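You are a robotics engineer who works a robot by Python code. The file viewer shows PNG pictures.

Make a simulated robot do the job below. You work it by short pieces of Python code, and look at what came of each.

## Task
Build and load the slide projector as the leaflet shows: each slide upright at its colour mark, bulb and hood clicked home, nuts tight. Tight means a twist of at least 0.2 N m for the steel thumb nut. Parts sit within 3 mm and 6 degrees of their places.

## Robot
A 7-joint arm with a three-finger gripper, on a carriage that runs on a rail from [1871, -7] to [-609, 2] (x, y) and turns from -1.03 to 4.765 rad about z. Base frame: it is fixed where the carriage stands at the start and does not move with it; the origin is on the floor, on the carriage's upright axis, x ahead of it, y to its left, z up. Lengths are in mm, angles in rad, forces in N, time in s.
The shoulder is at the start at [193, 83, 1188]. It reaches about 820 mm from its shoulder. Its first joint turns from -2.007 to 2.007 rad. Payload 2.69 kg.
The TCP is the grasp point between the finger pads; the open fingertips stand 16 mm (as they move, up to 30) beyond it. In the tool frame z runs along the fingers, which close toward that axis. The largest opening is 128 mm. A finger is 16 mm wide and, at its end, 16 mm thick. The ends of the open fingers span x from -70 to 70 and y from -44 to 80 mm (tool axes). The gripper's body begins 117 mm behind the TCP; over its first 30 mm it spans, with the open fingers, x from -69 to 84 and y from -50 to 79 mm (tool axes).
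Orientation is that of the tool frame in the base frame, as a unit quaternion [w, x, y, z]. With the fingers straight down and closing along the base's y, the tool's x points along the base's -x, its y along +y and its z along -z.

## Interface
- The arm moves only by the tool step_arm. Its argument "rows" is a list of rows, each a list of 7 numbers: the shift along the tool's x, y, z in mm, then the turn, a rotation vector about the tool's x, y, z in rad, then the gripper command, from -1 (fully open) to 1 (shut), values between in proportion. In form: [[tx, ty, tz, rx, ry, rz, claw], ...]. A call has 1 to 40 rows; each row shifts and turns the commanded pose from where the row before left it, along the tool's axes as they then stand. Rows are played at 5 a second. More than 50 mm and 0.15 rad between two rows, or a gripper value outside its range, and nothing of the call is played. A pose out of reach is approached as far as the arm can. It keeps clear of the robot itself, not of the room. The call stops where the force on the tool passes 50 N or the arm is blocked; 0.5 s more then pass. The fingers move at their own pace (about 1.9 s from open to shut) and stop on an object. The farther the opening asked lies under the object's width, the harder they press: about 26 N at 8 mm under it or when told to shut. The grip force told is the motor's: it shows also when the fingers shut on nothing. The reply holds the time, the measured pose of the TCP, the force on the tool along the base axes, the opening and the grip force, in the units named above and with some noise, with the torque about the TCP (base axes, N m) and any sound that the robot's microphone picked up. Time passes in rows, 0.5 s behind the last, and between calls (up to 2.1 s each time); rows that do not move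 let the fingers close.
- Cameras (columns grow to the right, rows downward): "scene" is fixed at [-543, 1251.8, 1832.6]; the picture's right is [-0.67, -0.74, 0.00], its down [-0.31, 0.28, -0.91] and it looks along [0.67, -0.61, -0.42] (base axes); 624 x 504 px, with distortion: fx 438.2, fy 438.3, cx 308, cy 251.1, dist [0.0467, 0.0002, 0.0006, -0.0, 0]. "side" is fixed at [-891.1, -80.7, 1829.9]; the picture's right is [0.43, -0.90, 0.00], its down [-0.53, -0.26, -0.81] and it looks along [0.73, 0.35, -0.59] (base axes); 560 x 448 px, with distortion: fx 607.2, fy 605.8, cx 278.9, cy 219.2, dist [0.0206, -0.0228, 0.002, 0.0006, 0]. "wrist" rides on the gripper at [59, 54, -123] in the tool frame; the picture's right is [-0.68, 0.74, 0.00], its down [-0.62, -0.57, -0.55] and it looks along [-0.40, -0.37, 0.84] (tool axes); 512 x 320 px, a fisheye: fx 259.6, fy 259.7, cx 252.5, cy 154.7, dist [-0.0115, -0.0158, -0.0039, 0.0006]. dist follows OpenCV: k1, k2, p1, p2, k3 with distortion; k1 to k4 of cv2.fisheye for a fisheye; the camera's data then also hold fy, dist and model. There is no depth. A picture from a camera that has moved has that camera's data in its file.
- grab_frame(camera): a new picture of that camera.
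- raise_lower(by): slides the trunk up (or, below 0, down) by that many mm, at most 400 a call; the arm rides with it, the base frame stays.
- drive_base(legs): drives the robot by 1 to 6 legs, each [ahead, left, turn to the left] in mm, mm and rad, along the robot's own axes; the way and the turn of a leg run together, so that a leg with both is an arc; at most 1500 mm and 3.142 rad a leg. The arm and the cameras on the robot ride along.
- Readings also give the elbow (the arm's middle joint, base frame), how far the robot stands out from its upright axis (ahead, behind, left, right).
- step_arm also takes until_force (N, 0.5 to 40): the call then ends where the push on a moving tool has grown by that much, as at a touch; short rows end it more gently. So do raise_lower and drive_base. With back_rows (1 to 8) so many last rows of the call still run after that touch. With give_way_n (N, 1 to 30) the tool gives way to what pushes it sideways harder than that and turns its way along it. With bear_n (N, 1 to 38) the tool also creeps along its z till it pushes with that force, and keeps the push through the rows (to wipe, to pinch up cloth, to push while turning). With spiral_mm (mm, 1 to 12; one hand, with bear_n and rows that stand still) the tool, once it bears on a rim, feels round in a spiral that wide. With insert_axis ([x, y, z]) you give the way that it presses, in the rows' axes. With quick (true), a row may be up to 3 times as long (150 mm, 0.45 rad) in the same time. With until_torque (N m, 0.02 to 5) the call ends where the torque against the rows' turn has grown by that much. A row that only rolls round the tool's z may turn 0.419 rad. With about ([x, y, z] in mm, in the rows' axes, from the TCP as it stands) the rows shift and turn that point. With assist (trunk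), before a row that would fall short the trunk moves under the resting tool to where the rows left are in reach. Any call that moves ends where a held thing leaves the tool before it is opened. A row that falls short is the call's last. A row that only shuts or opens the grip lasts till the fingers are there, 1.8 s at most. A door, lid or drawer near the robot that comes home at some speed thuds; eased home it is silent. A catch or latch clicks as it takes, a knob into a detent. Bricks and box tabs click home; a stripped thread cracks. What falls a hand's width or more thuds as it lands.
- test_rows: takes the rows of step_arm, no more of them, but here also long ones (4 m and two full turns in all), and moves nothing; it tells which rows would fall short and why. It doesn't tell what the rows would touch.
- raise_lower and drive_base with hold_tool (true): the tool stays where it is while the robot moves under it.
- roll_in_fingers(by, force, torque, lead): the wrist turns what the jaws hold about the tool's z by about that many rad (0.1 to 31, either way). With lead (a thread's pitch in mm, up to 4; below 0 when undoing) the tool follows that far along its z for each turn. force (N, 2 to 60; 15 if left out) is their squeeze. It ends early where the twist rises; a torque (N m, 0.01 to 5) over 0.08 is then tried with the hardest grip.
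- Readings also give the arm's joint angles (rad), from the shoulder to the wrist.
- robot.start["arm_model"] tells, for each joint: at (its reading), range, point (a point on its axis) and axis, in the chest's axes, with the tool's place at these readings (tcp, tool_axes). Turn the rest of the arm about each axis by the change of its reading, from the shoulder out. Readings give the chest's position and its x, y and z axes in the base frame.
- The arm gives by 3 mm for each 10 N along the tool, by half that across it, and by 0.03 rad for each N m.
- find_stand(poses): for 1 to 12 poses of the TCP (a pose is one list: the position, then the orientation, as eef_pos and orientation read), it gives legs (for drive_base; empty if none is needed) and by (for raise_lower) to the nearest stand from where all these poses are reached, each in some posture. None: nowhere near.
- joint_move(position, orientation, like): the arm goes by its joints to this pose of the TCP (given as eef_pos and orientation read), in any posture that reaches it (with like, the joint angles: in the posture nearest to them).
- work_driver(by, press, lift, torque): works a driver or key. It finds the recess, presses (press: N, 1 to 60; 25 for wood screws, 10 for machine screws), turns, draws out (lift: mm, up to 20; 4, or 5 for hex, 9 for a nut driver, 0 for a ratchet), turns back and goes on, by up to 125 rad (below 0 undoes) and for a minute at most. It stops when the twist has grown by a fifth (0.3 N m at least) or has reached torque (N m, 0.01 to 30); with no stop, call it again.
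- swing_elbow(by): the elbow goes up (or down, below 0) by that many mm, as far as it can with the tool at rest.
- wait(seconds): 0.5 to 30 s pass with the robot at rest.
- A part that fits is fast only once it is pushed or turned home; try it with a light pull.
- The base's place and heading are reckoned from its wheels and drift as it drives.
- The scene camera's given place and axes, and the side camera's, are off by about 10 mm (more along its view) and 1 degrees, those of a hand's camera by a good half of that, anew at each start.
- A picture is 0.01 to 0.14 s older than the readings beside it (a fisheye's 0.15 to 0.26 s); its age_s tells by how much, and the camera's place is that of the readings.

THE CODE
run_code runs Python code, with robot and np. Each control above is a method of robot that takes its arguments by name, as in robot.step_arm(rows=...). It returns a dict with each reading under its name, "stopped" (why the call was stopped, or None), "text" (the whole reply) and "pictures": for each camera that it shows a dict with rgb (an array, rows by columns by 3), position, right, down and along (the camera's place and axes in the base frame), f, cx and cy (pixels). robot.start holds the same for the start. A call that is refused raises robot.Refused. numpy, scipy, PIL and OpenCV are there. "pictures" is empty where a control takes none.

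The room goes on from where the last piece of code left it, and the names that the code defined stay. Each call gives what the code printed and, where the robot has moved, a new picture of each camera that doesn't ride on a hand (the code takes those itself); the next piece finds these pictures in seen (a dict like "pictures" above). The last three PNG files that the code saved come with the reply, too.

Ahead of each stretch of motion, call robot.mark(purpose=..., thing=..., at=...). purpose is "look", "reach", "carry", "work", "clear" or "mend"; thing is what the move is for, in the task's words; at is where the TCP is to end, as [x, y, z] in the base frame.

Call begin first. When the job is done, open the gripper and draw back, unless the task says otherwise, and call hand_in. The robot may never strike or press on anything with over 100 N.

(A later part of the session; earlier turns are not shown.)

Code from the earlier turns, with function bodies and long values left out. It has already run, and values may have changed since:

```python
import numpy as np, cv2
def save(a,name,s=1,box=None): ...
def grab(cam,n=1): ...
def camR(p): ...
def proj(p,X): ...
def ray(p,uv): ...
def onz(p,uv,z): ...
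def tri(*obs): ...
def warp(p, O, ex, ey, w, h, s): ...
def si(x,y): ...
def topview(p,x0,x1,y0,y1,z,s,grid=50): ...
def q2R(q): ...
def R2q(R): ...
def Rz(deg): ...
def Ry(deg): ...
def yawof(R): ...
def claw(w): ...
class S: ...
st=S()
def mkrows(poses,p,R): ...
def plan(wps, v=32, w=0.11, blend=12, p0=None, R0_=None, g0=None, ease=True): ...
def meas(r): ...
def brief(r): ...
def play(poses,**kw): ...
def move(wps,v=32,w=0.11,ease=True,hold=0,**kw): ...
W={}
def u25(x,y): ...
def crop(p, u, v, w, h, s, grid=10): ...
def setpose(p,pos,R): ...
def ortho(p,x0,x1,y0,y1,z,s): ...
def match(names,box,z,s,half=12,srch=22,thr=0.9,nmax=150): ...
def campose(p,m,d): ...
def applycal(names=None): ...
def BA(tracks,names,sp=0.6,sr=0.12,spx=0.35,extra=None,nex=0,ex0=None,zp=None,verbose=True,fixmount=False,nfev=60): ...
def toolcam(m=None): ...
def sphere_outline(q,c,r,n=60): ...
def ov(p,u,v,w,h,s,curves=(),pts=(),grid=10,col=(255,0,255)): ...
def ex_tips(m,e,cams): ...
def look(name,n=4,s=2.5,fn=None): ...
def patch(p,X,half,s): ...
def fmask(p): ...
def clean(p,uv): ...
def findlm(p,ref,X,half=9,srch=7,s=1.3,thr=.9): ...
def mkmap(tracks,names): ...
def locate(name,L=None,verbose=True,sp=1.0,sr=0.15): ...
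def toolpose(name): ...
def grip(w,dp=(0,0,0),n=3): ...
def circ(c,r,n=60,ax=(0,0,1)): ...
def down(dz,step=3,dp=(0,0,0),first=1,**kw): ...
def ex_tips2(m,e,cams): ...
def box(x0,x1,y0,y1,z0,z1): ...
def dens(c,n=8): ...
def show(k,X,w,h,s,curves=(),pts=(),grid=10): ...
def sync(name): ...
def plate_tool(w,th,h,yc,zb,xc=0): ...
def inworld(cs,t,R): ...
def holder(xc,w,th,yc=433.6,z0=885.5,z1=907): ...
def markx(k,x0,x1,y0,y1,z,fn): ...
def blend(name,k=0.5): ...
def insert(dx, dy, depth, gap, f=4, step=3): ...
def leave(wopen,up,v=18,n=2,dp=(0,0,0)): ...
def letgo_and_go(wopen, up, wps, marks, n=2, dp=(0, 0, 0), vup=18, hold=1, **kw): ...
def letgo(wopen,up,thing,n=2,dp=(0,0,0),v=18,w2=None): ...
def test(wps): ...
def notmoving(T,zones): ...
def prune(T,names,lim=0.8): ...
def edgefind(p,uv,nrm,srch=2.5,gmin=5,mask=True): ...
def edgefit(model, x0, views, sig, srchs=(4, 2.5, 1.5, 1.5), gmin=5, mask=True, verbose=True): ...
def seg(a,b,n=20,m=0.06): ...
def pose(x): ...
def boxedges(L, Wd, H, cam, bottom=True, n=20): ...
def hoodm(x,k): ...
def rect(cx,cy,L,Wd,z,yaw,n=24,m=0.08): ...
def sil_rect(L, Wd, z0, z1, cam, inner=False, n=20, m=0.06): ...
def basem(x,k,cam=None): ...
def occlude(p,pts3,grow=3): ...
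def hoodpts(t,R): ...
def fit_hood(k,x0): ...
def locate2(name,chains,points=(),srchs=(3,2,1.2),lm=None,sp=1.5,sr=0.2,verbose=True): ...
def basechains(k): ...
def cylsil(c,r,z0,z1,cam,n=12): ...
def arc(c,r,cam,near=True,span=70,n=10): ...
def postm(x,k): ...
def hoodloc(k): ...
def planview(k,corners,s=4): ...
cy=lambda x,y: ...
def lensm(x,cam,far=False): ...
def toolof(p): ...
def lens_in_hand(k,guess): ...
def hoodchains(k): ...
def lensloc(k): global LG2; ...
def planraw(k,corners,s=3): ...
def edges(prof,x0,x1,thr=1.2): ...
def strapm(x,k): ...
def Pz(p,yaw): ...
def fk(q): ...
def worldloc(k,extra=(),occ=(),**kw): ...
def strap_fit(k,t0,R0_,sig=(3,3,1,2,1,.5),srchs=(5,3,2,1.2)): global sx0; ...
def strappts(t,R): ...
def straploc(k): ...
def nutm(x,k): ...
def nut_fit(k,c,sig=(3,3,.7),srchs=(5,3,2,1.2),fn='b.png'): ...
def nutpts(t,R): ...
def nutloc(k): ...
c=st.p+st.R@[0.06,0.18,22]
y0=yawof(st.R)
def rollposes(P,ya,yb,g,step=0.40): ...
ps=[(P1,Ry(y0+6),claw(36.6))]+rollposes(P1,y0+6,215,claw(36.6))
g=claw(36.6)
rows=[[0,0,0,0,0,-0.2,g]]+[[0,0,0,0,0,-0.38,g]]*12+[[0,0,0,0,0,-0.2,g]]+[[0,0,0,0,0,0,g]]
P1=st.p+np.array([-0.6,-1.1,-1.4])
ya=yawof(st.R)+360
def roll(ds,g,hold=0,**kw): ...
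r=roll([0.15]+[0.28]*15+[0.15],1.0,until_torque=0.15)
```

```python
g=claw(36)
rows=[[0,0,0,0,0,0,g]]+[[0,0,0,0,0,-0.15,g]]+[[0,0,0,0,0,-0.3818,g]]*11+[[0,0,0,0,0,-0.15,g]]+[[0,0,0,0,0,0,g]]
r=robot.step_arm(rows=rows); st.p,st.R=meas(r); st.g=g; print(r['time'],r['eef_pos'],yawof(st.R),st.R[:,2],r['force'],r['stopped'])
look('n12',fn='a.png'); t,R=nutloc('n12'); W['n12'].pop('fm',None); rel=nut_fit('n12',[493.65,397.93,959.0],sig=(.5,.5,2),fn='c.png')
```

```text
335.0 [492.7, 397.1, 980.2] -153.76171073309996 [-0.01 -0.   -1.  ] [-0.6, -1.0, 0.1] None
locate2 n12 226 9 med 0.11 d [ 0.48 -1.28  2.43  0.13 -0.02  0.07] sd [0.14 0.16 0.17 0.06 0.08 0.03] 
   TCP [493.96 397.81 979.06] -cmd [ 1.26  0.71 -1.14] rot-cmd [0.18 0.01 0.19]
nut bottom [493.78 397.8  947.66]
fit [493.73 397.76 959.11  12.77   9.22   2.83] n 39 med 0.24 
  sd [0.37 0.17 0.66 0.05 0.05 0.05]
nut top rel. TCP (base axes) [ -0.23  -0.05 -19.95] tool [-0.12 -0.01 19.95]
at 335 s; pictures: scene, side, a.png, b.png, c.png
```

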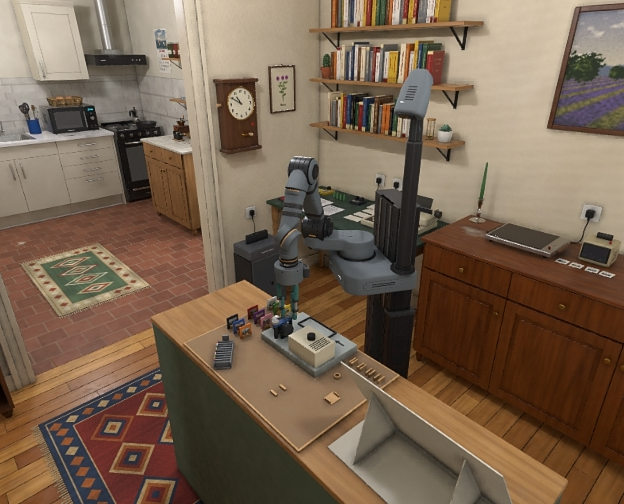

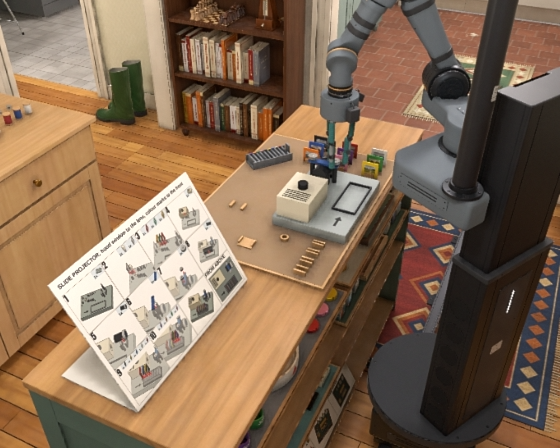

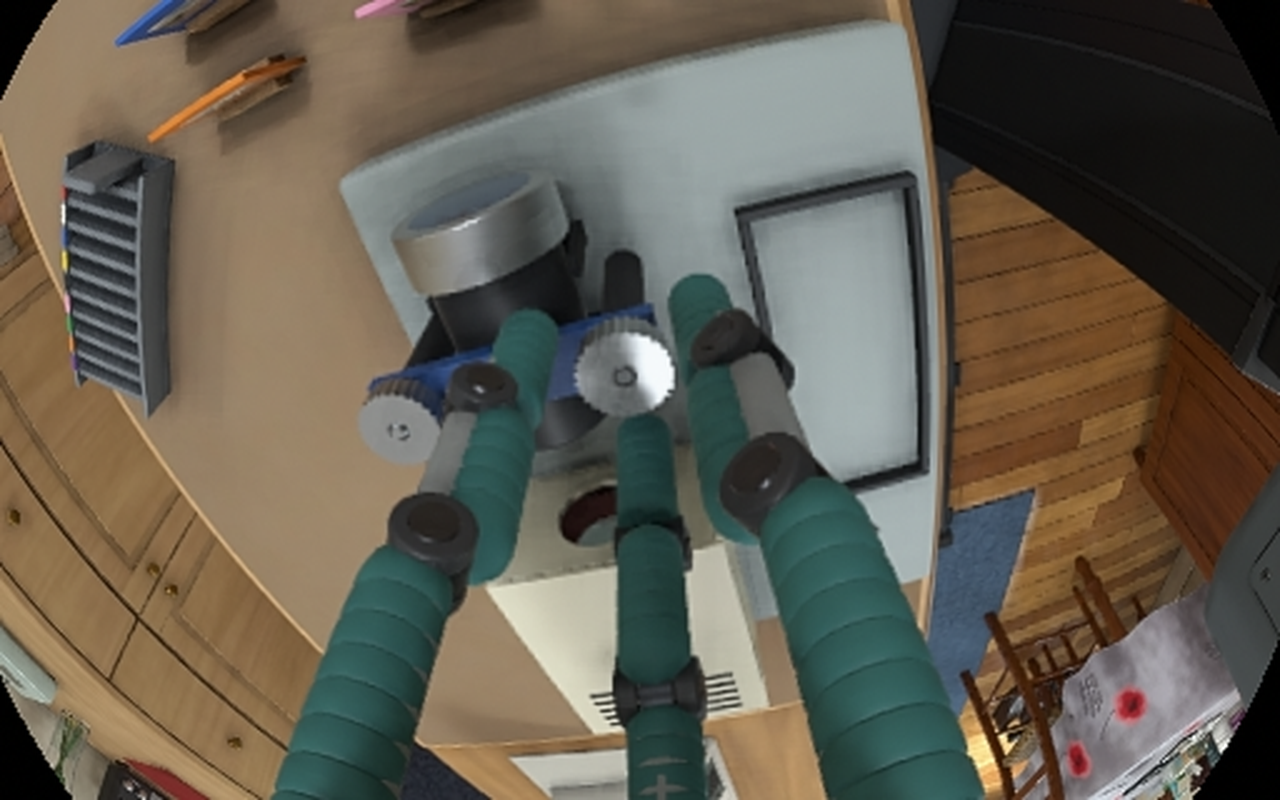

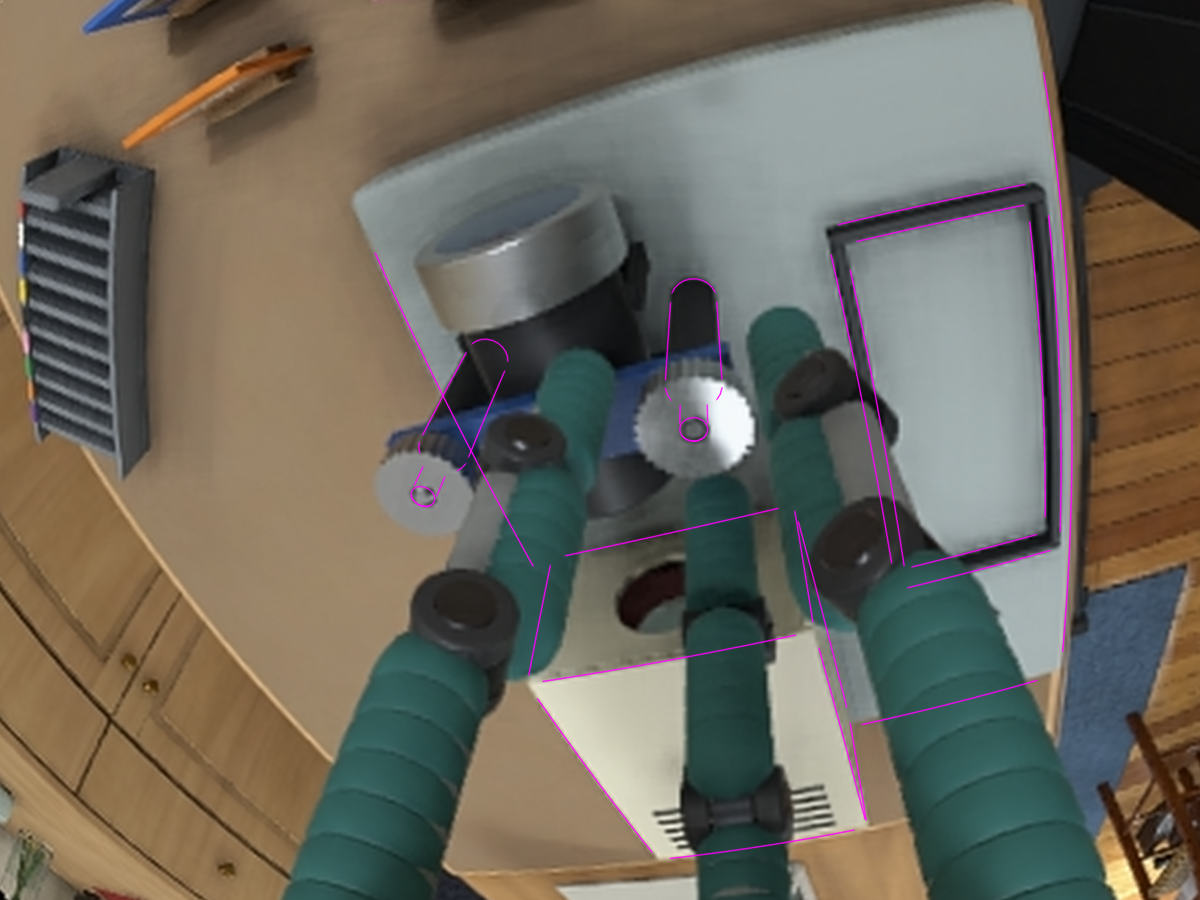

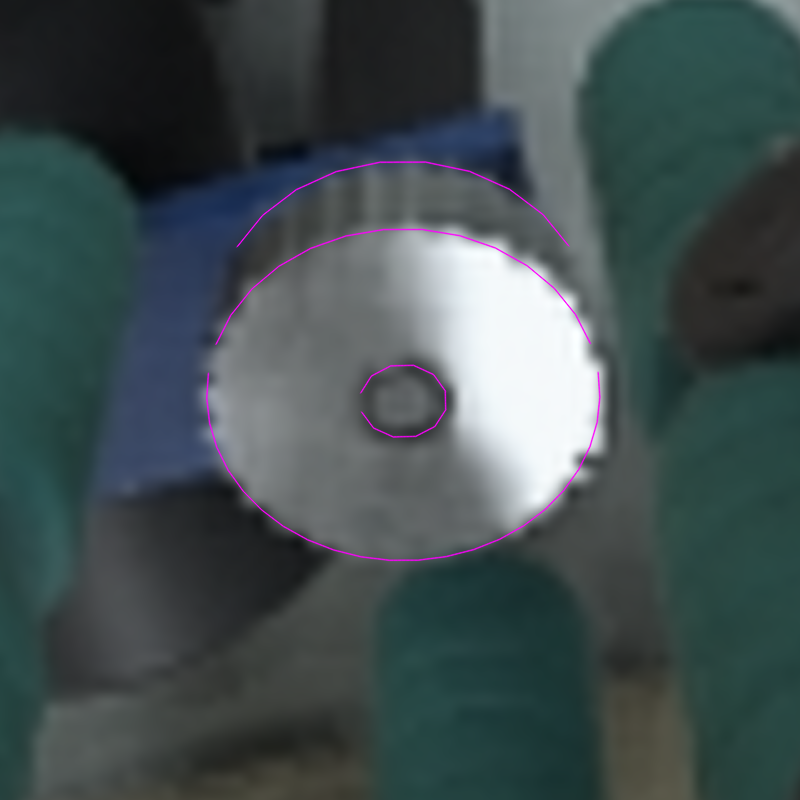

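```python
def stroke(dz):
    r=robot.step_arm(rows=[[0,0,dz,0,0,0,claw(28)]]+[[0,0,0,0,0,0,1.0]]*2); print(r['time'],r['eef_pos'],r['force'],r['grip_width'],r['grip_force'])
    return roll([0.15]+[0.28]*15+[0.15],1.0,until_torque=0.15)
r=stroke(1.5)
if not r['stopped']:
    r=robot.step_arm(rows=rows); print(r['time'],r['eef_pos'],r['force'],r['stopped'])
    r=stroke(0.7)
print(r['text'])
```

```text
336.1 [492.4, 397.4, 977.9] [-0.4, 0.0, -0.1] 25.4 26.2
340.1 [493.4, 397.4, 977.0] yaw -51.4 F [-2.5, 1.3, -0.3] T [-0.03, 0.05, 0.01] w 25.2 26.1 j7 2.763 None None
343.5 [493.5, 395.5, 977.3] [0.9, 0.4, 0.8] None
344.9 [493.3, 397.2, 976.1] [0.0, 2.6, 0.5] 24.9 25.8
347.4 [493.1, 397.3, 975.8] yaw 113.9 F [0.5, 1.0, 0.3] T [0.01, -0.02, -0.13] w 24.9 24.8 j7 -0.094 stopped in row 7: the torque grew by the amount asked; the commanded pose is now the measured one None
time: 347.4
eef_pos: [493.1, 397.3, 975.8]
orientation: [0.0, 0.838, -0.545, 0.001]
force: [0.5, 1.0, 0.3]
ft_torque: [0.01, -0.02, -0.13]
grip_width: 24.9
grip_force: 24.8
joint angles: [0.393, -1.353, 0.403, 2.292, -0.134, 0.518, -0.094]
elbow: [551.0, 278.7, 1451.6]
joints allow a turn about the tool's z of: [3.142, -2.793]
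trunk travel left (down, up): [-818.0, 172.0]
robot x, y, heading: [460.9, -4.7, 1.064]
stands out: [885.0, 722.0, 1182.0, 1479.0]
chest position: [462.2, -1.0, 1200.5]
chest axes: [[0.4838, 0.8752, -0.0001], [-0.8752, 0.4838, 0.0], [0.0001, 0.0001, 1.0]]
stopped in row 7: the torque grew by the amount asked; the commanded pose is now the measured one
at 347 s; pictures: scene, side
```

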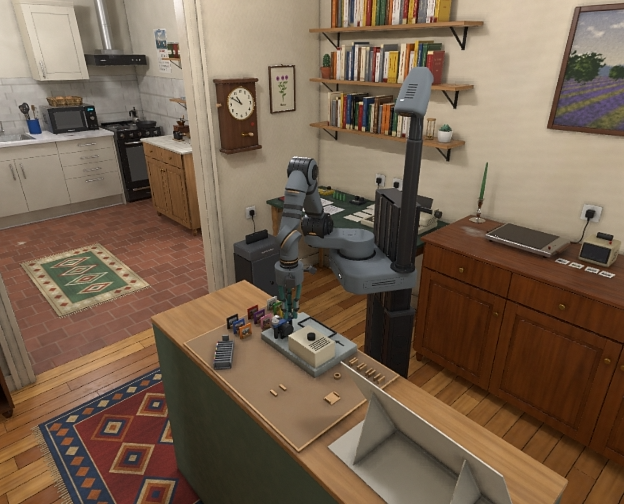

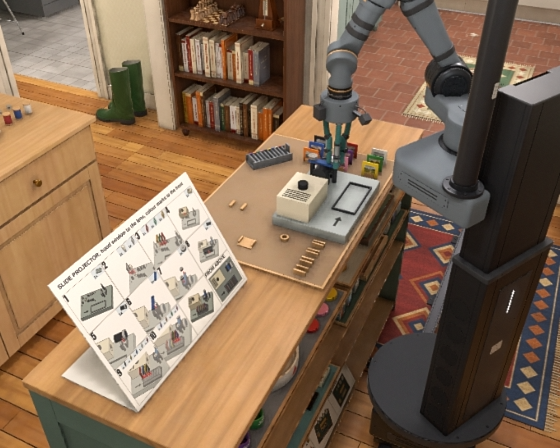

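```python
r=roll([0.05]*8,1.0,until_torque=0.2); print(r['text'])
```

```text
350.9 [493.2, 397.3, 975.8] yaw 91.8 F [-1.6, -2.5, 0.3] T [-0.01, 0.05, 0.22] w 24.9 25.6 j7 0.284 None None
time: 350.9
eef_pos: [493.2, 397.3, 975.8]
orientation: [0.001, 0.718, -0.696, 0.001]
force: [-1.6, -2.5, 0.3]
ft_torque: [-0.01, 0.05, 0.22]
grip_width: 24.9
grip_force: 25.6
joint angles: [0.387, -1.342, 0.403, 2.295, -0.129, 0.518, 0.284]
elbow: [549.9, 279.7, 1449.1]
joints allow a turn about the tool's z of: [2.618, -3.316]
trunk travel left (down, up): [-818.0, 172.0]
robot x, y, heading: [461.0, -4.7, 1.064]
stands out: [885.0, 722.0, 1182.0, 1479.0]
chest position: [461.9, -1.3, 1200.5]
chest axes: [[0.4838, 0.8752, 0.0004], [-0.8752, 0.4838, -0.0001], [-0.0003, -0.0002, 1.0]]
at 351 s; pictures: scene, side
```

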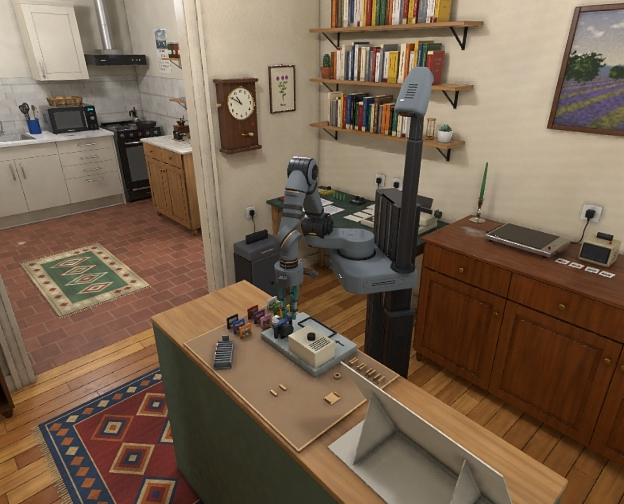

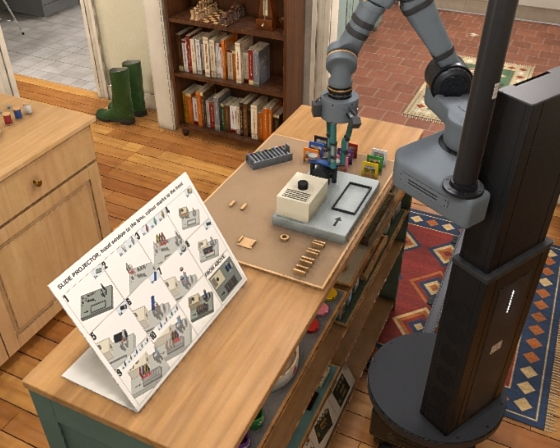

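```python
r=roll([0.05]*6,1.0,until_torque=0.13); print(r['text'])
print([robot.grab_frame(camera='wrist').get('ft_torque') for i in range(4)])
```

```text
352.9 [493.2, 397.4, 975.8] yaw 74.5 F [-0.1, 0.0, -0.4] T [0.0, -0.02, 0.09] w 24.3 25.1 j7 0.583 None None
time: 352.9
eef_pos: [493.2, 397.4, 975.8]
orientation: [-0.001, -0.605, 0.796, -0.002]
force: [-0.1, 0.0, -0.4]
ft_torque: [0.0, -0.02, 0.09]
grip_width: 24.3
grip_force: 25.1
joint angles: [0.38, -1.333, 0.401, 2.297, -0.127, 0.52, 0.583]
elbow: [548.2, 278.4, 1452.3]
joints allow a turn about the tool's z of: [2.443, -3.491]
trunk travel left (down, up): [-818.0, 172.0]
robot x, y, heading: [461.0, -4.7, 1.064]
stands out: [885.0, 722.0, 1182.0, 1479.0]
chest position: [462.2, -0.9, 1200.5]
chest axes: [[0.4838, 0.8752, -0.0001], [-0.8752, 0.4838, -0.0001], [0.0, 0.0001, 1.0]]
[None, None, None, None]
at 353 s; pictures: scene, side
```

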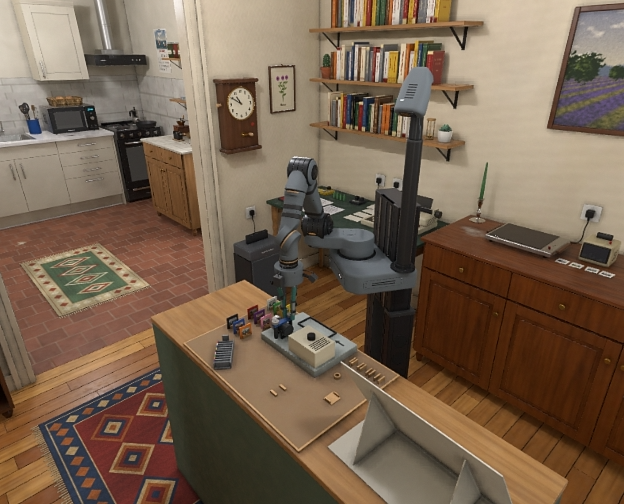

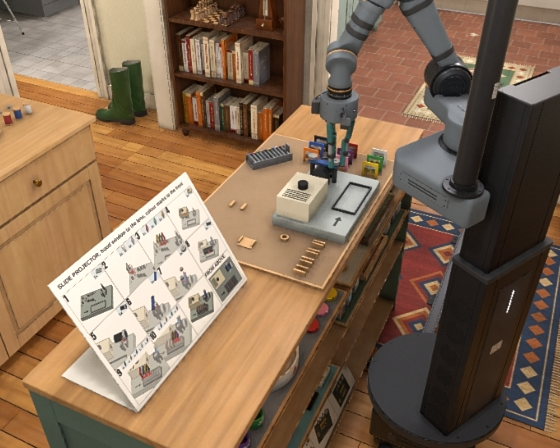

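```python
st.p,st.R=meas(r); st.g=1.0
look('n13',fn='a.png'); t,R=nutloc('n13'); W['n13'].pop('fm',None); rel=nut_fit('n13',[493.65,397.93,958.0],sig=(.5,.5,2),fn='c.png'); nut_fit('n13',[494.3,465.8,957.8],sig=(.5,.5,2),fn='b.png')
```

```text
locate2 n13 159 117 med 0.11 d [ 0.79 -0.54 -0.86 -0.01  0.    0.11] sd [0.07 0.07 0.1  0.02 0.02 0.02] 
   TCP [493.95 398.32 974.73] -cmd [ 0.75  0.92 -1.07] rot-cmd [-0.03 -0.    0.16]
nut bottom [493.98 398.17 943.33]
fit [494.09 397.66 958.37  12.75   9.22   2.82] n 23 med 0.27 
  sd [0.39 0.26 0.74 0.05 0.05 0.05]
nut top rel. TCP (base axes) [  0.15  -0.67 -16.36] tool [ 0.53 -0.28 16.36]
fit [494.36 465.84 958.41  12.76   9.23   2.82] n 28 med 0.18 
  sd [0.29 0.42 0.53 0.05 0.05 0.05]
nut top rel. TCP (base axes) [  0.41  67.52 -16.32] tool [-65.29  17.53  15.98]
at 353 s; pictures: a.png, c.png, b.png
```

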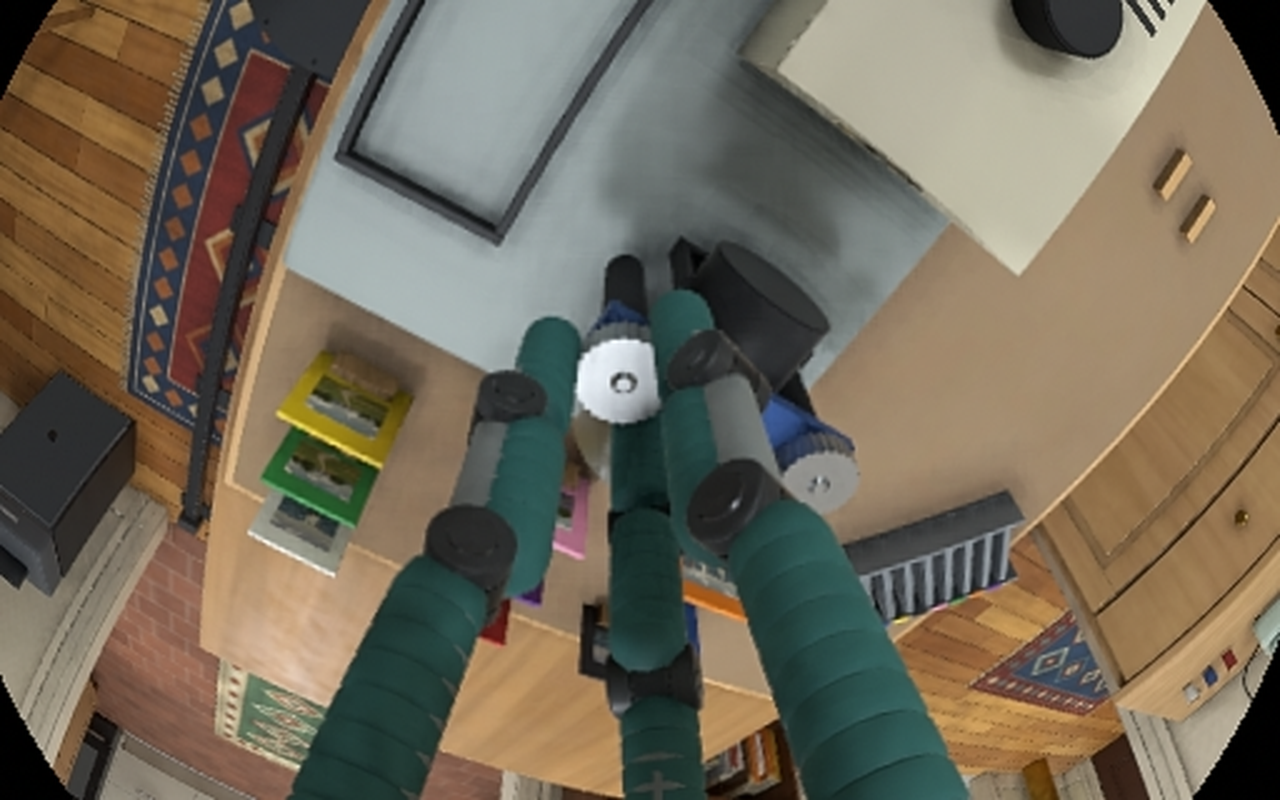

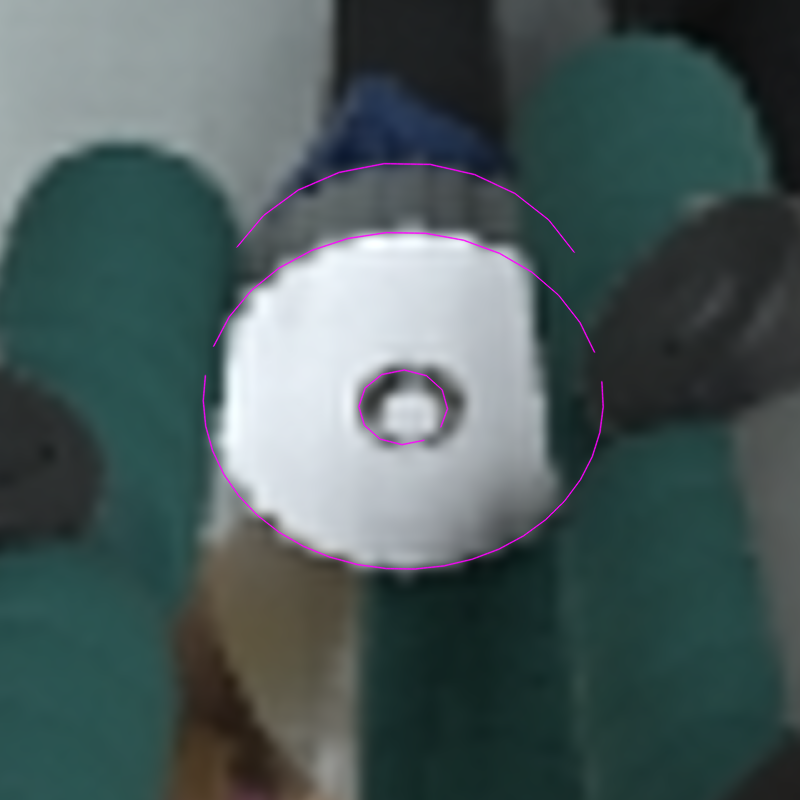

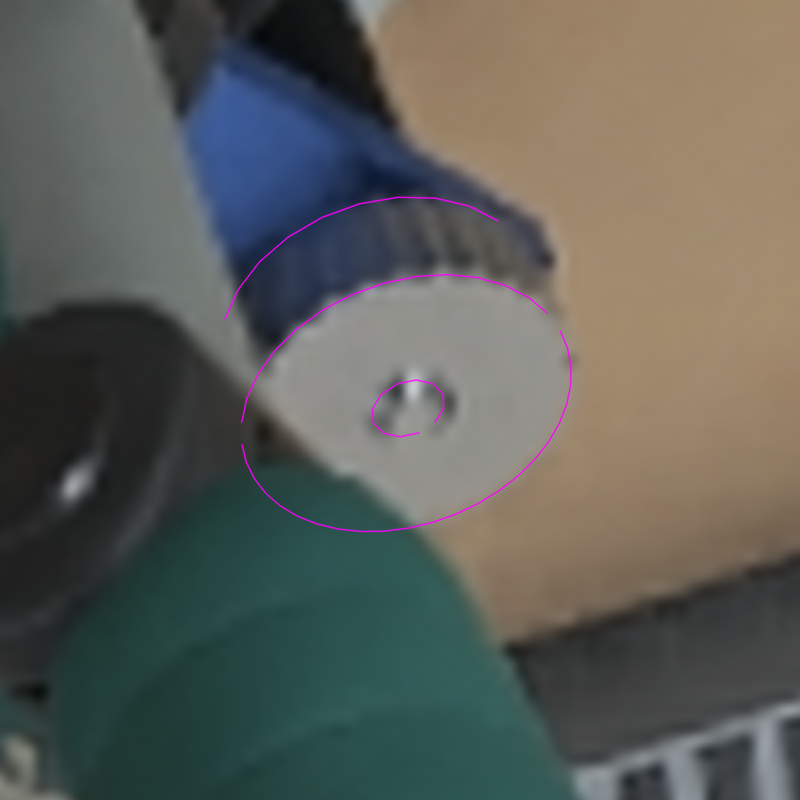

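```python
r=robot.step_arm(rows=[[0,0,0,0,0,0,claw(33)],[0.2,-0.1,-2.0,0,0,-0.1,claw(33)],[0,0,0,0,0,0,claw(33)]]); print(r['eef_pos'],r['force'],r['ft_torque'])
r=robot.roll_in_fingers(by=2.0,force=26,torque=0.3,lead=1.0); print(r['text'])
st.p,st.R=meas(r); st.g=claw(r['grip_width'])
look('n14',fn='a.png'); t,R=nutloc('n14'); W['n14'].pop('fm',None); rel=nut_fit('n14',[493.65,397.93,958.0],sig=(.5,.5,2),fn='c.png'); nut_fit('n14',[494.3,465.8,957.8],sig=(.5,.5,2),fn='b.png')
```

```text
[494.4, 398.6, 978.8] [0.2, 1.2, -0.1] [-0.01, 0.0, 0.0]
time: 368.6
eef_pos: [493.9, 397.7, 979.1]
orientation: [0.001, -0.569, 0.822, -0.002]
force: [-0.2, 0.3, -0.3]
mean force: [0.04, -0.07, 0.09]
ft_torque: [-0.01, -0.04, 0.01]
grip_width: 38.3
grip_force: 0.1
joint angles: [0.358, -1.312, 0.386, 2.314, -0.134, 0.513, 0.681]
elbow: [550.7, 276.4, 1456.0]
trunk travel left (down, up): [-818.0, 172.0]
robot x, y, heading: [461.0, -4.7, 1.064]
stands out: [885.0, 722.0, 1182.0, 1479.0]
chest position: [462.2, -1.0, 1200.5]
chest axes: [[0.4838, 0.8752, 0.0], [-0.8752, 0.4838, 0.0], [0.0, 0.0, 1.0]]
fingers rolled: 0.646
strokes: 2
stopped: the twist at the wrist rose to the torque asked for
locate2 n14 161 114 med 0.12 d [ 0.37 -1.29 -0.65  0.08 -0.03  0.1 ] sd [0.07 0.07 0.1  0.02 0.02 0.02] 
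   TCP [493.9  398.18 976.69] -cmd [ 0.    0.48 -2.41] rot-cmd [0.09 0.05 0.19]
nut bottom [494.   398.16 945.29]
fit [493.62 398.02 958.68  12.77   9.22   2.83] n 43 med 0.12 
  sd [0.34 0.19 0.62 0.05 0.05 0.05]
nut top rel. TCP (base axes) [ -0.28  -0.16 -18.01] tool [ 0.26  0.26 18.01]
fit [494.28 465.9  958.54  12.76   9.23   2.82] n 22 med 0.10 
  sd [0.29 0.42 0.56 0.05 0.05 0.05]
nut top rel. TCP (base axes) [  0.38  67.72 -18.15] tool [-63.58  23.33  18.12]
at 369 s; pictures: scene, side, a.png, c.png, b.png
```

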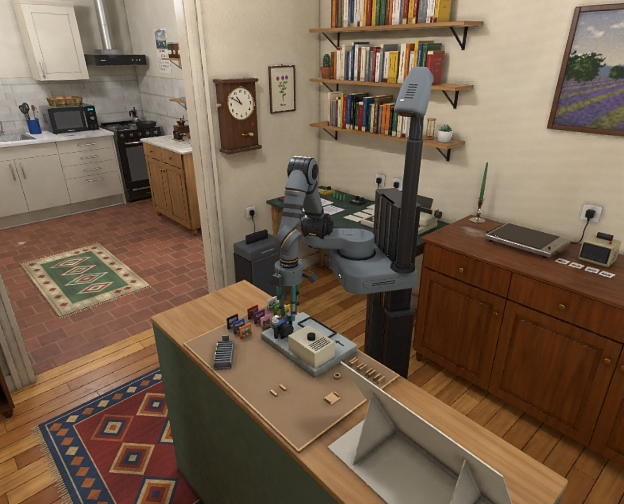

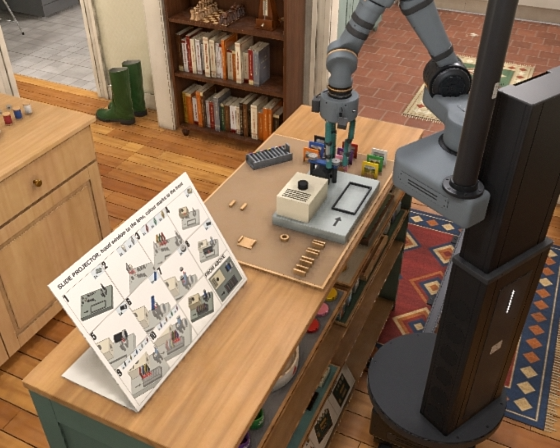

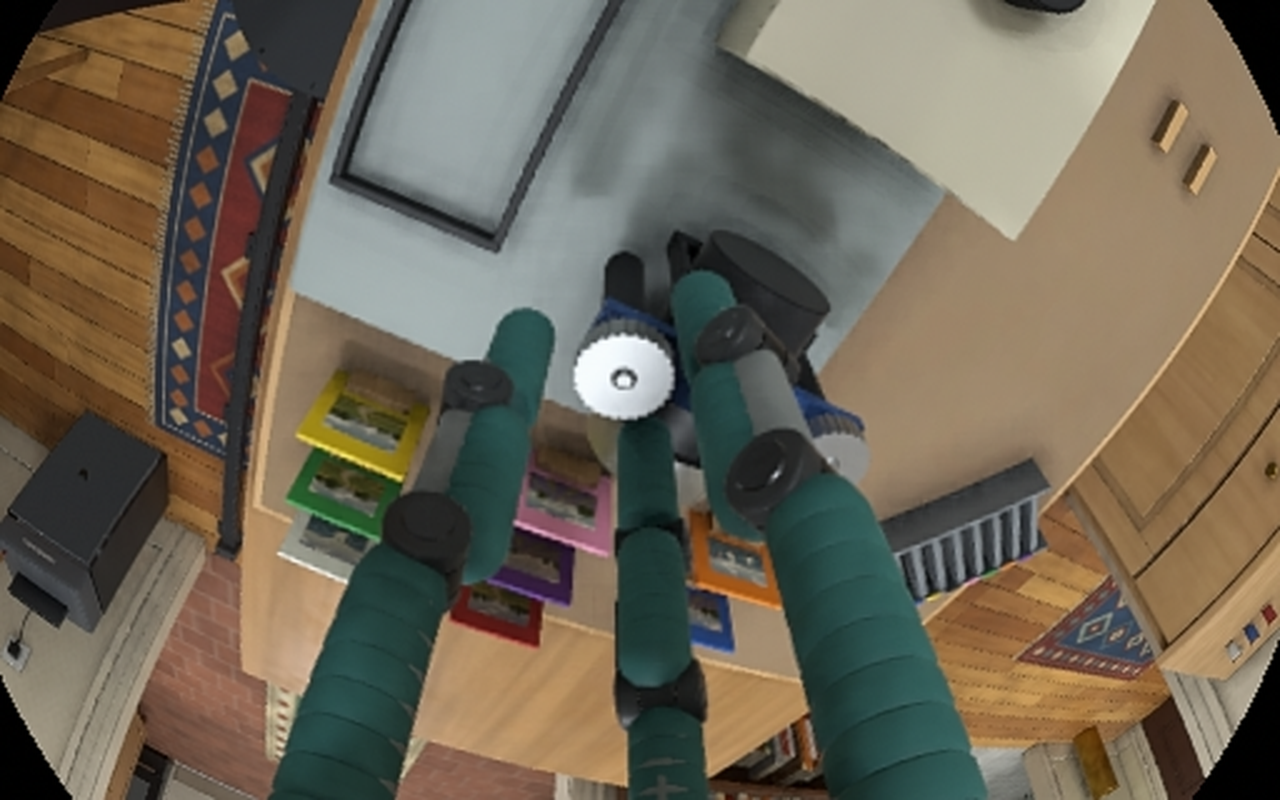

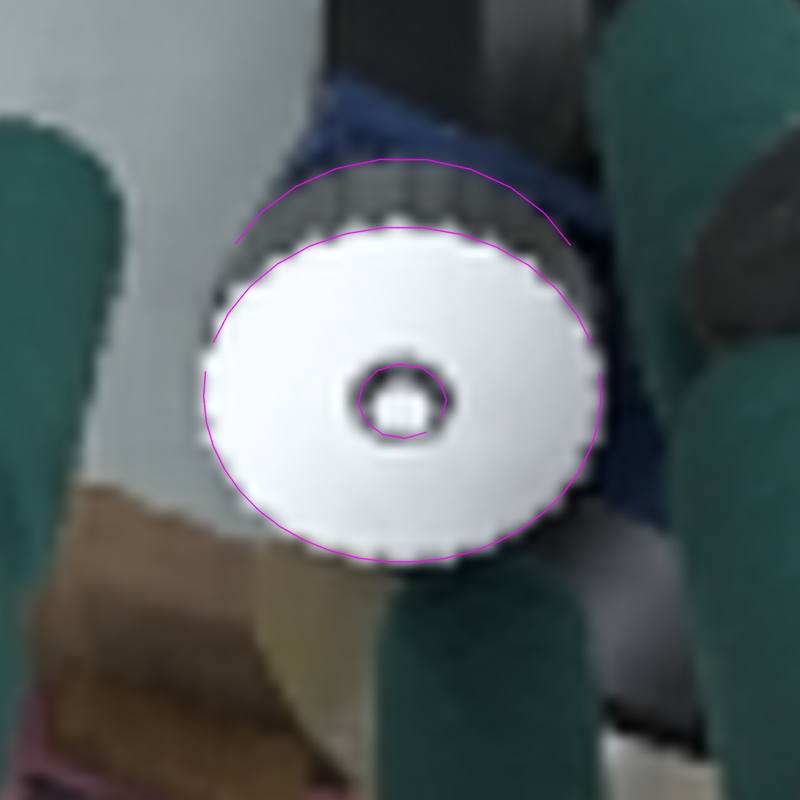

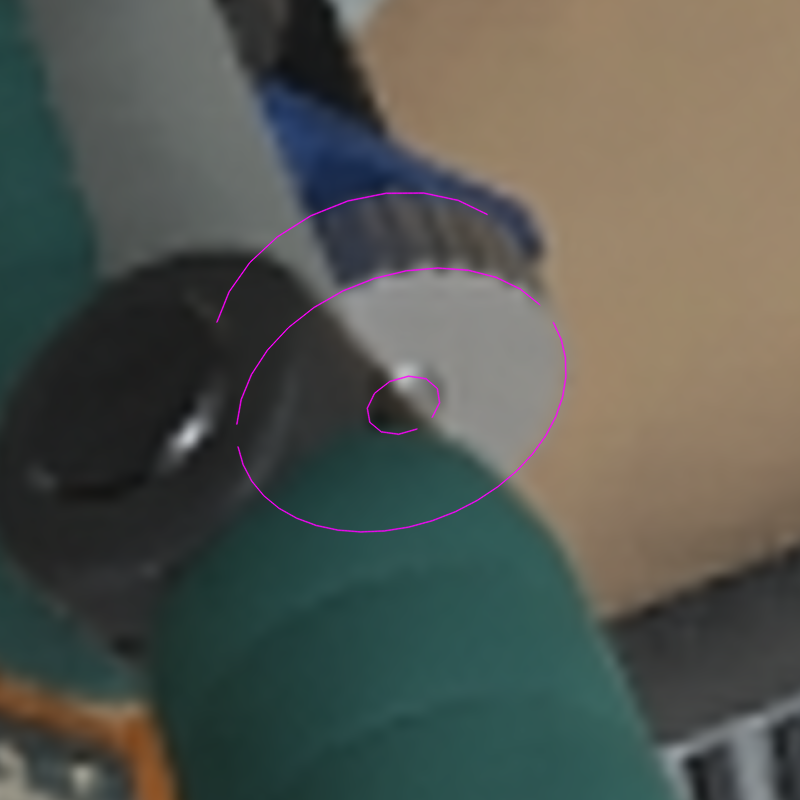

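```python
st.p=toolpose('n14')[0].copy(); print(yawof(st.R), st.R[:,2])
MC=[566,640,875]
for k in W:
    p=W[k]; u=proj(p,MC)[0]; d=np.array(MC)-p['position']
    if 20<u[0]<492 and 20<u[1]<300: print(k,u.round(0),round(np.linalg.norm(d)),p['position'].round(0), p.get('d',None) is not None, end=' | ')
save(np.vstack([show('n7',MC,190,130,6),show('n6',MC,190,130,6)]),'a.png')
save(np.hstack([show('n5',MC,110,150,6),show('n9',MC,110,150,6)]),'b.png')
```

```text
69.3830576439272 [ 0. -0. -1.]
A [433.  89.] 453 [ 431.  363. 1208.] True | B [335. 218.] 466 [ 317.  378. 1170.] True | C [221. 272.] 499 [ 235.  367. 1128.] True | D [194. 298.] 530 [ 165.  367. 1089.] True | G [226. 289.] 460 [ 258.  369. 1082.] True | H [226. 300.] 450 [ 259.  369. 1062.] True | K [218. 283.] 480 [ 239.  371. 1100.] True | L [219. 287.] 478 [ 239.  368. 1094.] True | M [219. 287.] 476 [ 241.  370. 1094.] True | N [218. 293.] 471 [ 239.  369. 1080.] True | O [219. 283.] 480 [ 239.  370. 1100.] True | R [260. 267.] 421 [ 334.  368. 1096.] True | S [259. 282.] 409 [ 331.  368. 1070.] True | V [248. 269.] 435 [ 310.  372. 1102.] True | X [249. 277.] 428 [ 310.  370. 1087.] True | a [239. 274.] 446 [ 290.  372. 1101.] True | b [239. 279.] 442 [ 290.  370. 1090.] True | c [241. 268.] 453 [ 292.  369. 1113.] True | d [ 66. 182.] 441 [ 235.  494. 1127.] True | u [378. 106.] 290 [ 399.  661. 1111.] True | v [386. 114.] 298 [ 387.  660. 1112.] True | w [374. 261.] 326 [ 302.  759. 1025.] False | x [379. 271.] 319 [ 302.  758. 1009.] False | y [316. 227.] 385 [ 438.  368. 1116.] True | z [315. 230.] 384 [ 436.  368. 1113.] True | a1 [315. 230.] 382 [ 437.  370. 1111.] True | a2 [318. 240.] 370 [ 437.  369. 1092.] True | n1 [191. 228.] 250 [ 397.  544. 1032.] False | n2 [188. 247.] 238 [ 396.  543. 1011.]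 False | n3 [84. 92.] 315 [ 579.  438. 1117.] True | n4 [77. 98.] 305 [ 580.  437. 1103.] True | n5 [427.  58.] 287 [ 429.  525. 1100.] True | n6 [105. 175.] 244 [ 387.  603. 1037.] True | n7 [ 91. 192.] 226 [ 388.  607. 1010.] True | n8 [ 52. 113.] 362 [ 579.  369. 1116.] True | n9 [ 45. 119.] 353 [ 579.  369. 1101.] True | n11 [ 41. 115.] 348 [ 582.  375. 1101.] True | n12 [ 43. 114.] 351 [ 581.  372. 1101.] True | n13 [366. 231.] 393 [ 417.  352. 1097.] True | n14 [378. 221.] 391 [ 413.  358. 1099.] True |
at 369 s; pictures: a.png, b.png
```

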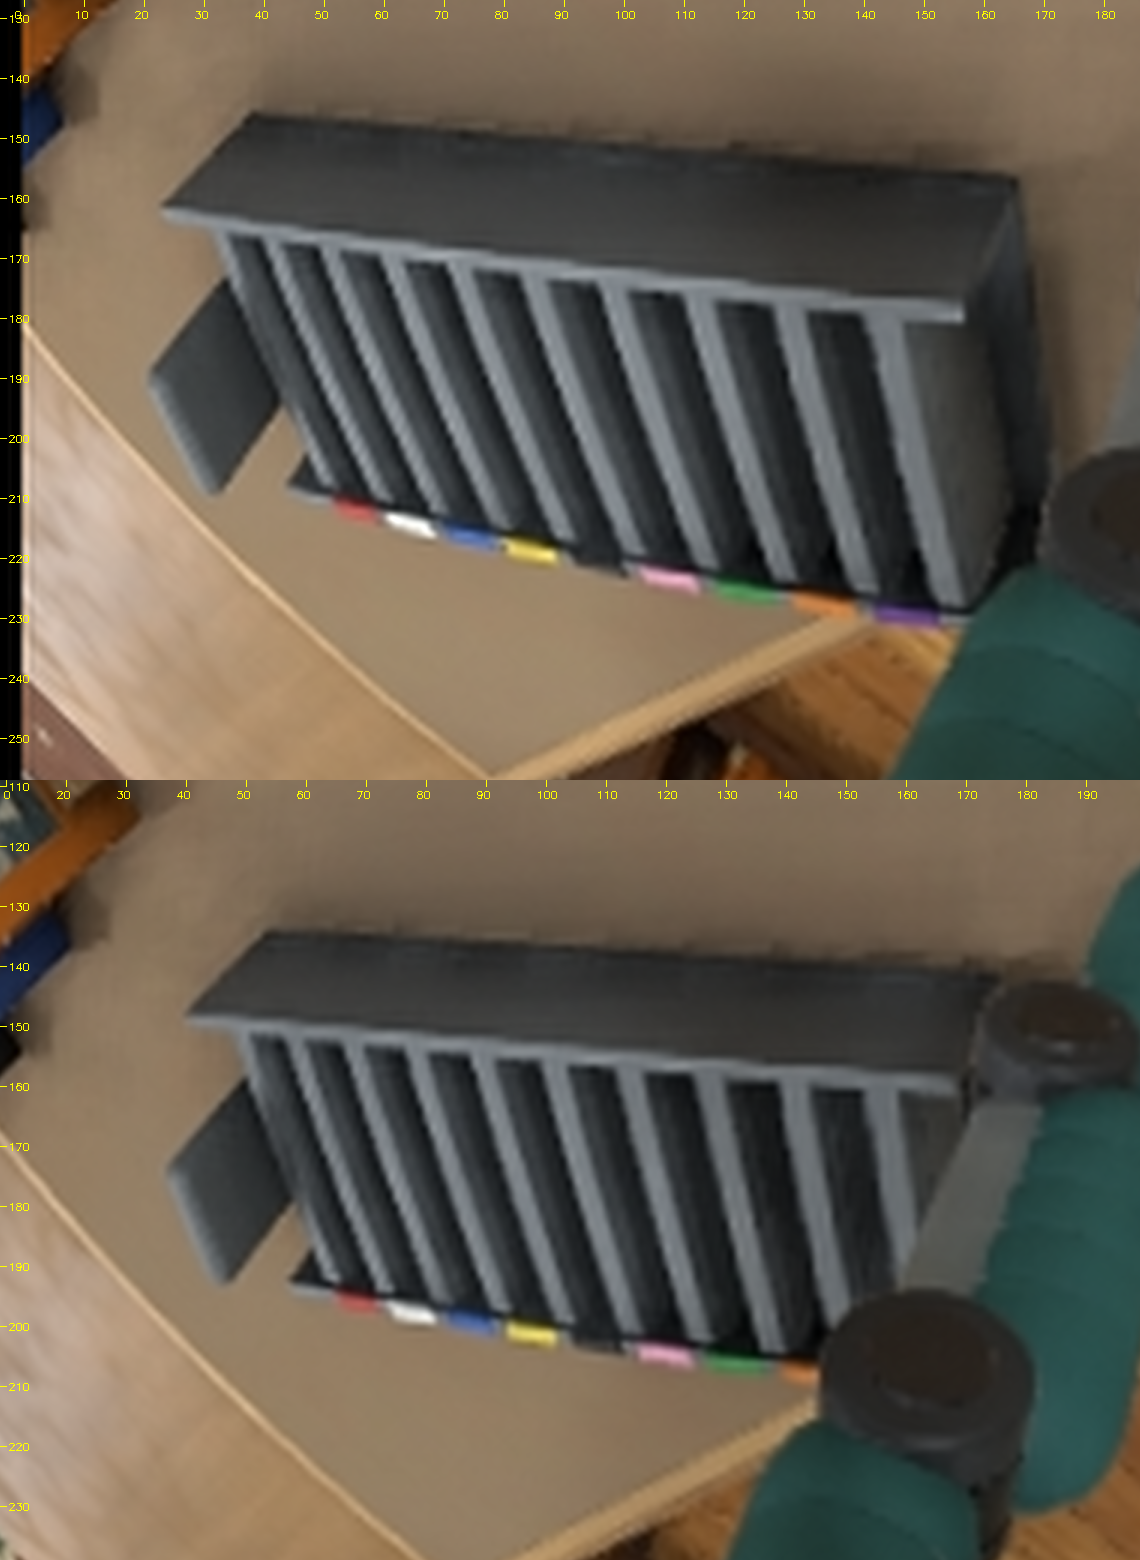

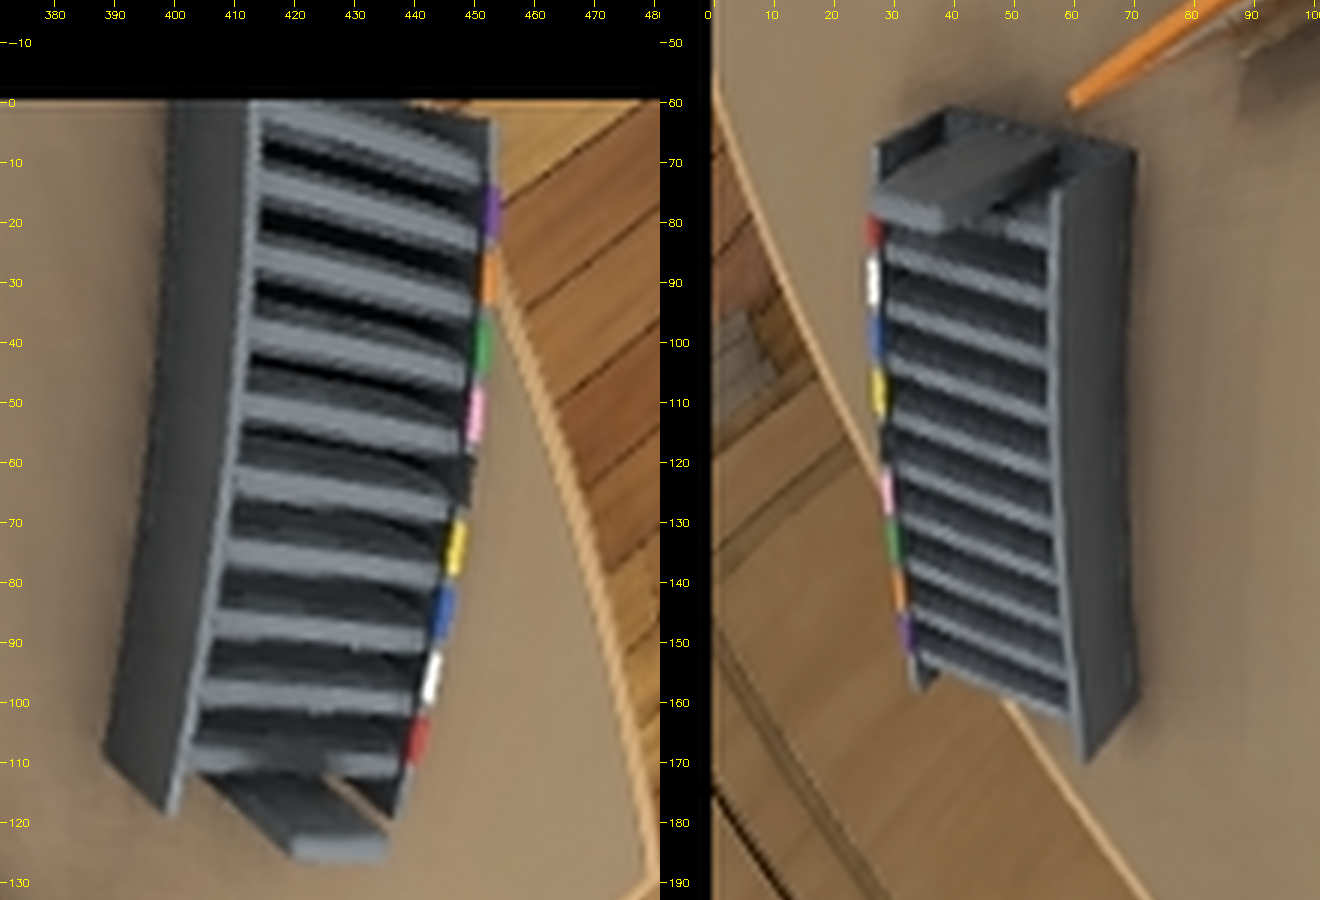

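```python
for nm,obs in [('near top tab',[('n7',(23.3,161.3)),('n6',(40.5,148)),('n5',(398.5,118.5)),('n9',(57.8,75))]),
 ('near top pur',[('n7',(156.3,178)),('n9',(62.5,170))]),
 ('near bot tab',[('n7',(38,146)),('n6',(53.5,134.3)),('n5',(387.7,108)),('n9',(70.5,68.5))]),
 ('near bot pur',[('n7',(165.5,156.8)),('n9',(71,159.5))]),
 ('far top tab',[('n7',(43.7,208.5)),('n5',(437,119.5)),('n9',(26.5,67.3))]),
 ('far top pur',[('n5',(453.7,3)),('n9',(33.5,158))]),
 ('tab near',[('n7',(20.7,190)),('n5',(419.5,126)),('n9',(38,77.5))]),
 ('tab far',[('n7',(31.5,209)),('n5',(435.5,126.5)),('n9',(26.3,74.5))]),
 ('div10 near',[('n7',(146,180.5)),('n9',(59,163))]),
 ('div10 far',[('n7',(156.3,227.5)),('n9',(34,154))]),
 ]:
    print(nm,*tri(*[(W[k],np.array(u,float)) for k,u in obs]))
```

```text
near top tab [600.24 576.32 882.38] [array([0.1, 0.3]), array([-0.1, -0.4]), array([0., 0.]), array([-0.1,  0. ])]
near top pur [495.52 658.13 882.29] [array([ 0. , -0.6]), array([-0.3,  0.1])]
near bot tab [599.41 576.12 858.  ] [array([-0. , -0.2]), array([ 0.4, -0.5]), array([0.4, 0.6]), array([-0.1,  0.2])]
near bot pur [495.61 657.98 857.77] [array([ 0. , -0.3]), array([-0.1,  0. ])]
far top tab [634.26 619.52 883.32] [array([0.2, 0.4]), array([-0.1,  0.2]), array([0.2, 0. ])]
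far top pur [530.2  703.28 882.74] [array([-0.1, -0. ]), array([-0.1,  0. ])]
tab near [611.05 590.2  899.21] [array([-0. , -0.2]), array([ 0., -0.]), array([-0.1,  0. ])]
tab far [624.85 608.39 898.67] [array([-0.5, -0.2]), array([-0.3, -1. ]), array([-0.6, -0.3])]
div10 near [505.86 656.86 880.66] [array([-0. ,  0.4]), array([ 0.2, -0. ])]
div10 far [534.67 694.47 882.82] [array([-0. ,  0.9]), array([ 0.4, -0.2])]
at 369 s; pictures: none, as the robot has not moved
```

```python
# magazine: x = [cx,cy,ztop,yaw,rx,ry, L,W,H,t,pitch,dt,dz,dx0]
def magloc(x,cam,div=True,walls=True,bottom=True):
    L,Wd,H,t,pit,dt,dz,dx0=x[6:14]; E=[]
    if walls:
        for j in(-1,1):
            E.append(seg([-L/2,j*Wd/2,0],[L/2,j*Wd/2,0],24,.02) if j>0 else seg([-L/2,j*Wd/2,0],[-L/2+9,j*Wd/2,0],3,.1))
            if j>0: E.append(seg([-L/2,j*(Wd/2-t),0],[L/2,j*(Wd/2-t),0],24,.02))
            if j*cam[1]>Wd/2+15:
                if bottom: E.append(seg([-L/2,j*Wd/2,-H],[L/2,j*Wd/2,-H],24,.03))
                for i in(-1,1):
                    if i*cam[0]<L/2: E.append(seg([i*L/2,j*Wd/2,0],[i*L/2,j*Wd/2,-H],10,.1))
            if j*cam[1]<Wd/2-15:
                for i in(-1,1):
                    if i*cam[0]<L/2-10: E.append(seg([i*L/2,j*(Wd/2-t),-.5],[i*L/2,j*(Wd/2-t),-7],4,.1))
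    if div:
        for n in range(1,10):
            for s in(-1,1):
                xx=dx0+(n-4.5)*pit+s*dt/2; E.append(seg([xx,-Wd/2+t,-dz],[xx,Wd/2-t,-dz],7,.15))
    return E
def magm(x,k,**kw):
    t,R=pose(x); cam=R.T@(W[k]['position']-t); return inworld(magloc(x,cam,**kw),t,R)
for k in ['n7','n6','n5','n9','n12','n8','u','v','n3','n4','n14']: W[k].pop('fm',None)
MG=np.array([565.0,639.3,882.5,142,0,0,133,56,25,2,12.3,4.5,0.5,0])
vs=['n7','n6','n5','n9','n12','n8','u','v','n3','n4']
MG=edgefit(magm,MG,vs,[2,2,2,1,.1,.1,2,2,2,1,.2,1,2,1],srchs=(2,1.5,1.2,1.0))
save(np.vstack([show('n7',MC,190,110,6,magm(MG,'n7'),grid=0),show('u',MC,190,130,6,magm(MG,'u'),grid=0)]),'a.png')
save(np.hstack([show('n5',MC,110,150,6,magm(MG,'n5'),grid=0),show('n9',MC,110,150,6,magm(MG,'n9'),grid=0)]),'b.png')
```

```text
fit [565.68 639.65 882.52 141.96   0.05   0.06 134.03  57.27  25.82   2.91  12.47   4.18   1.06   0.14] n 1705 med 0.08 
  sd [0.15 0.17 0.18 0.06 0.08 0.07 0.42 0.27 0.17 0.09 0.01 0.06 0.18 0.16]
at 369 s; pictures: a.png, b.png
```

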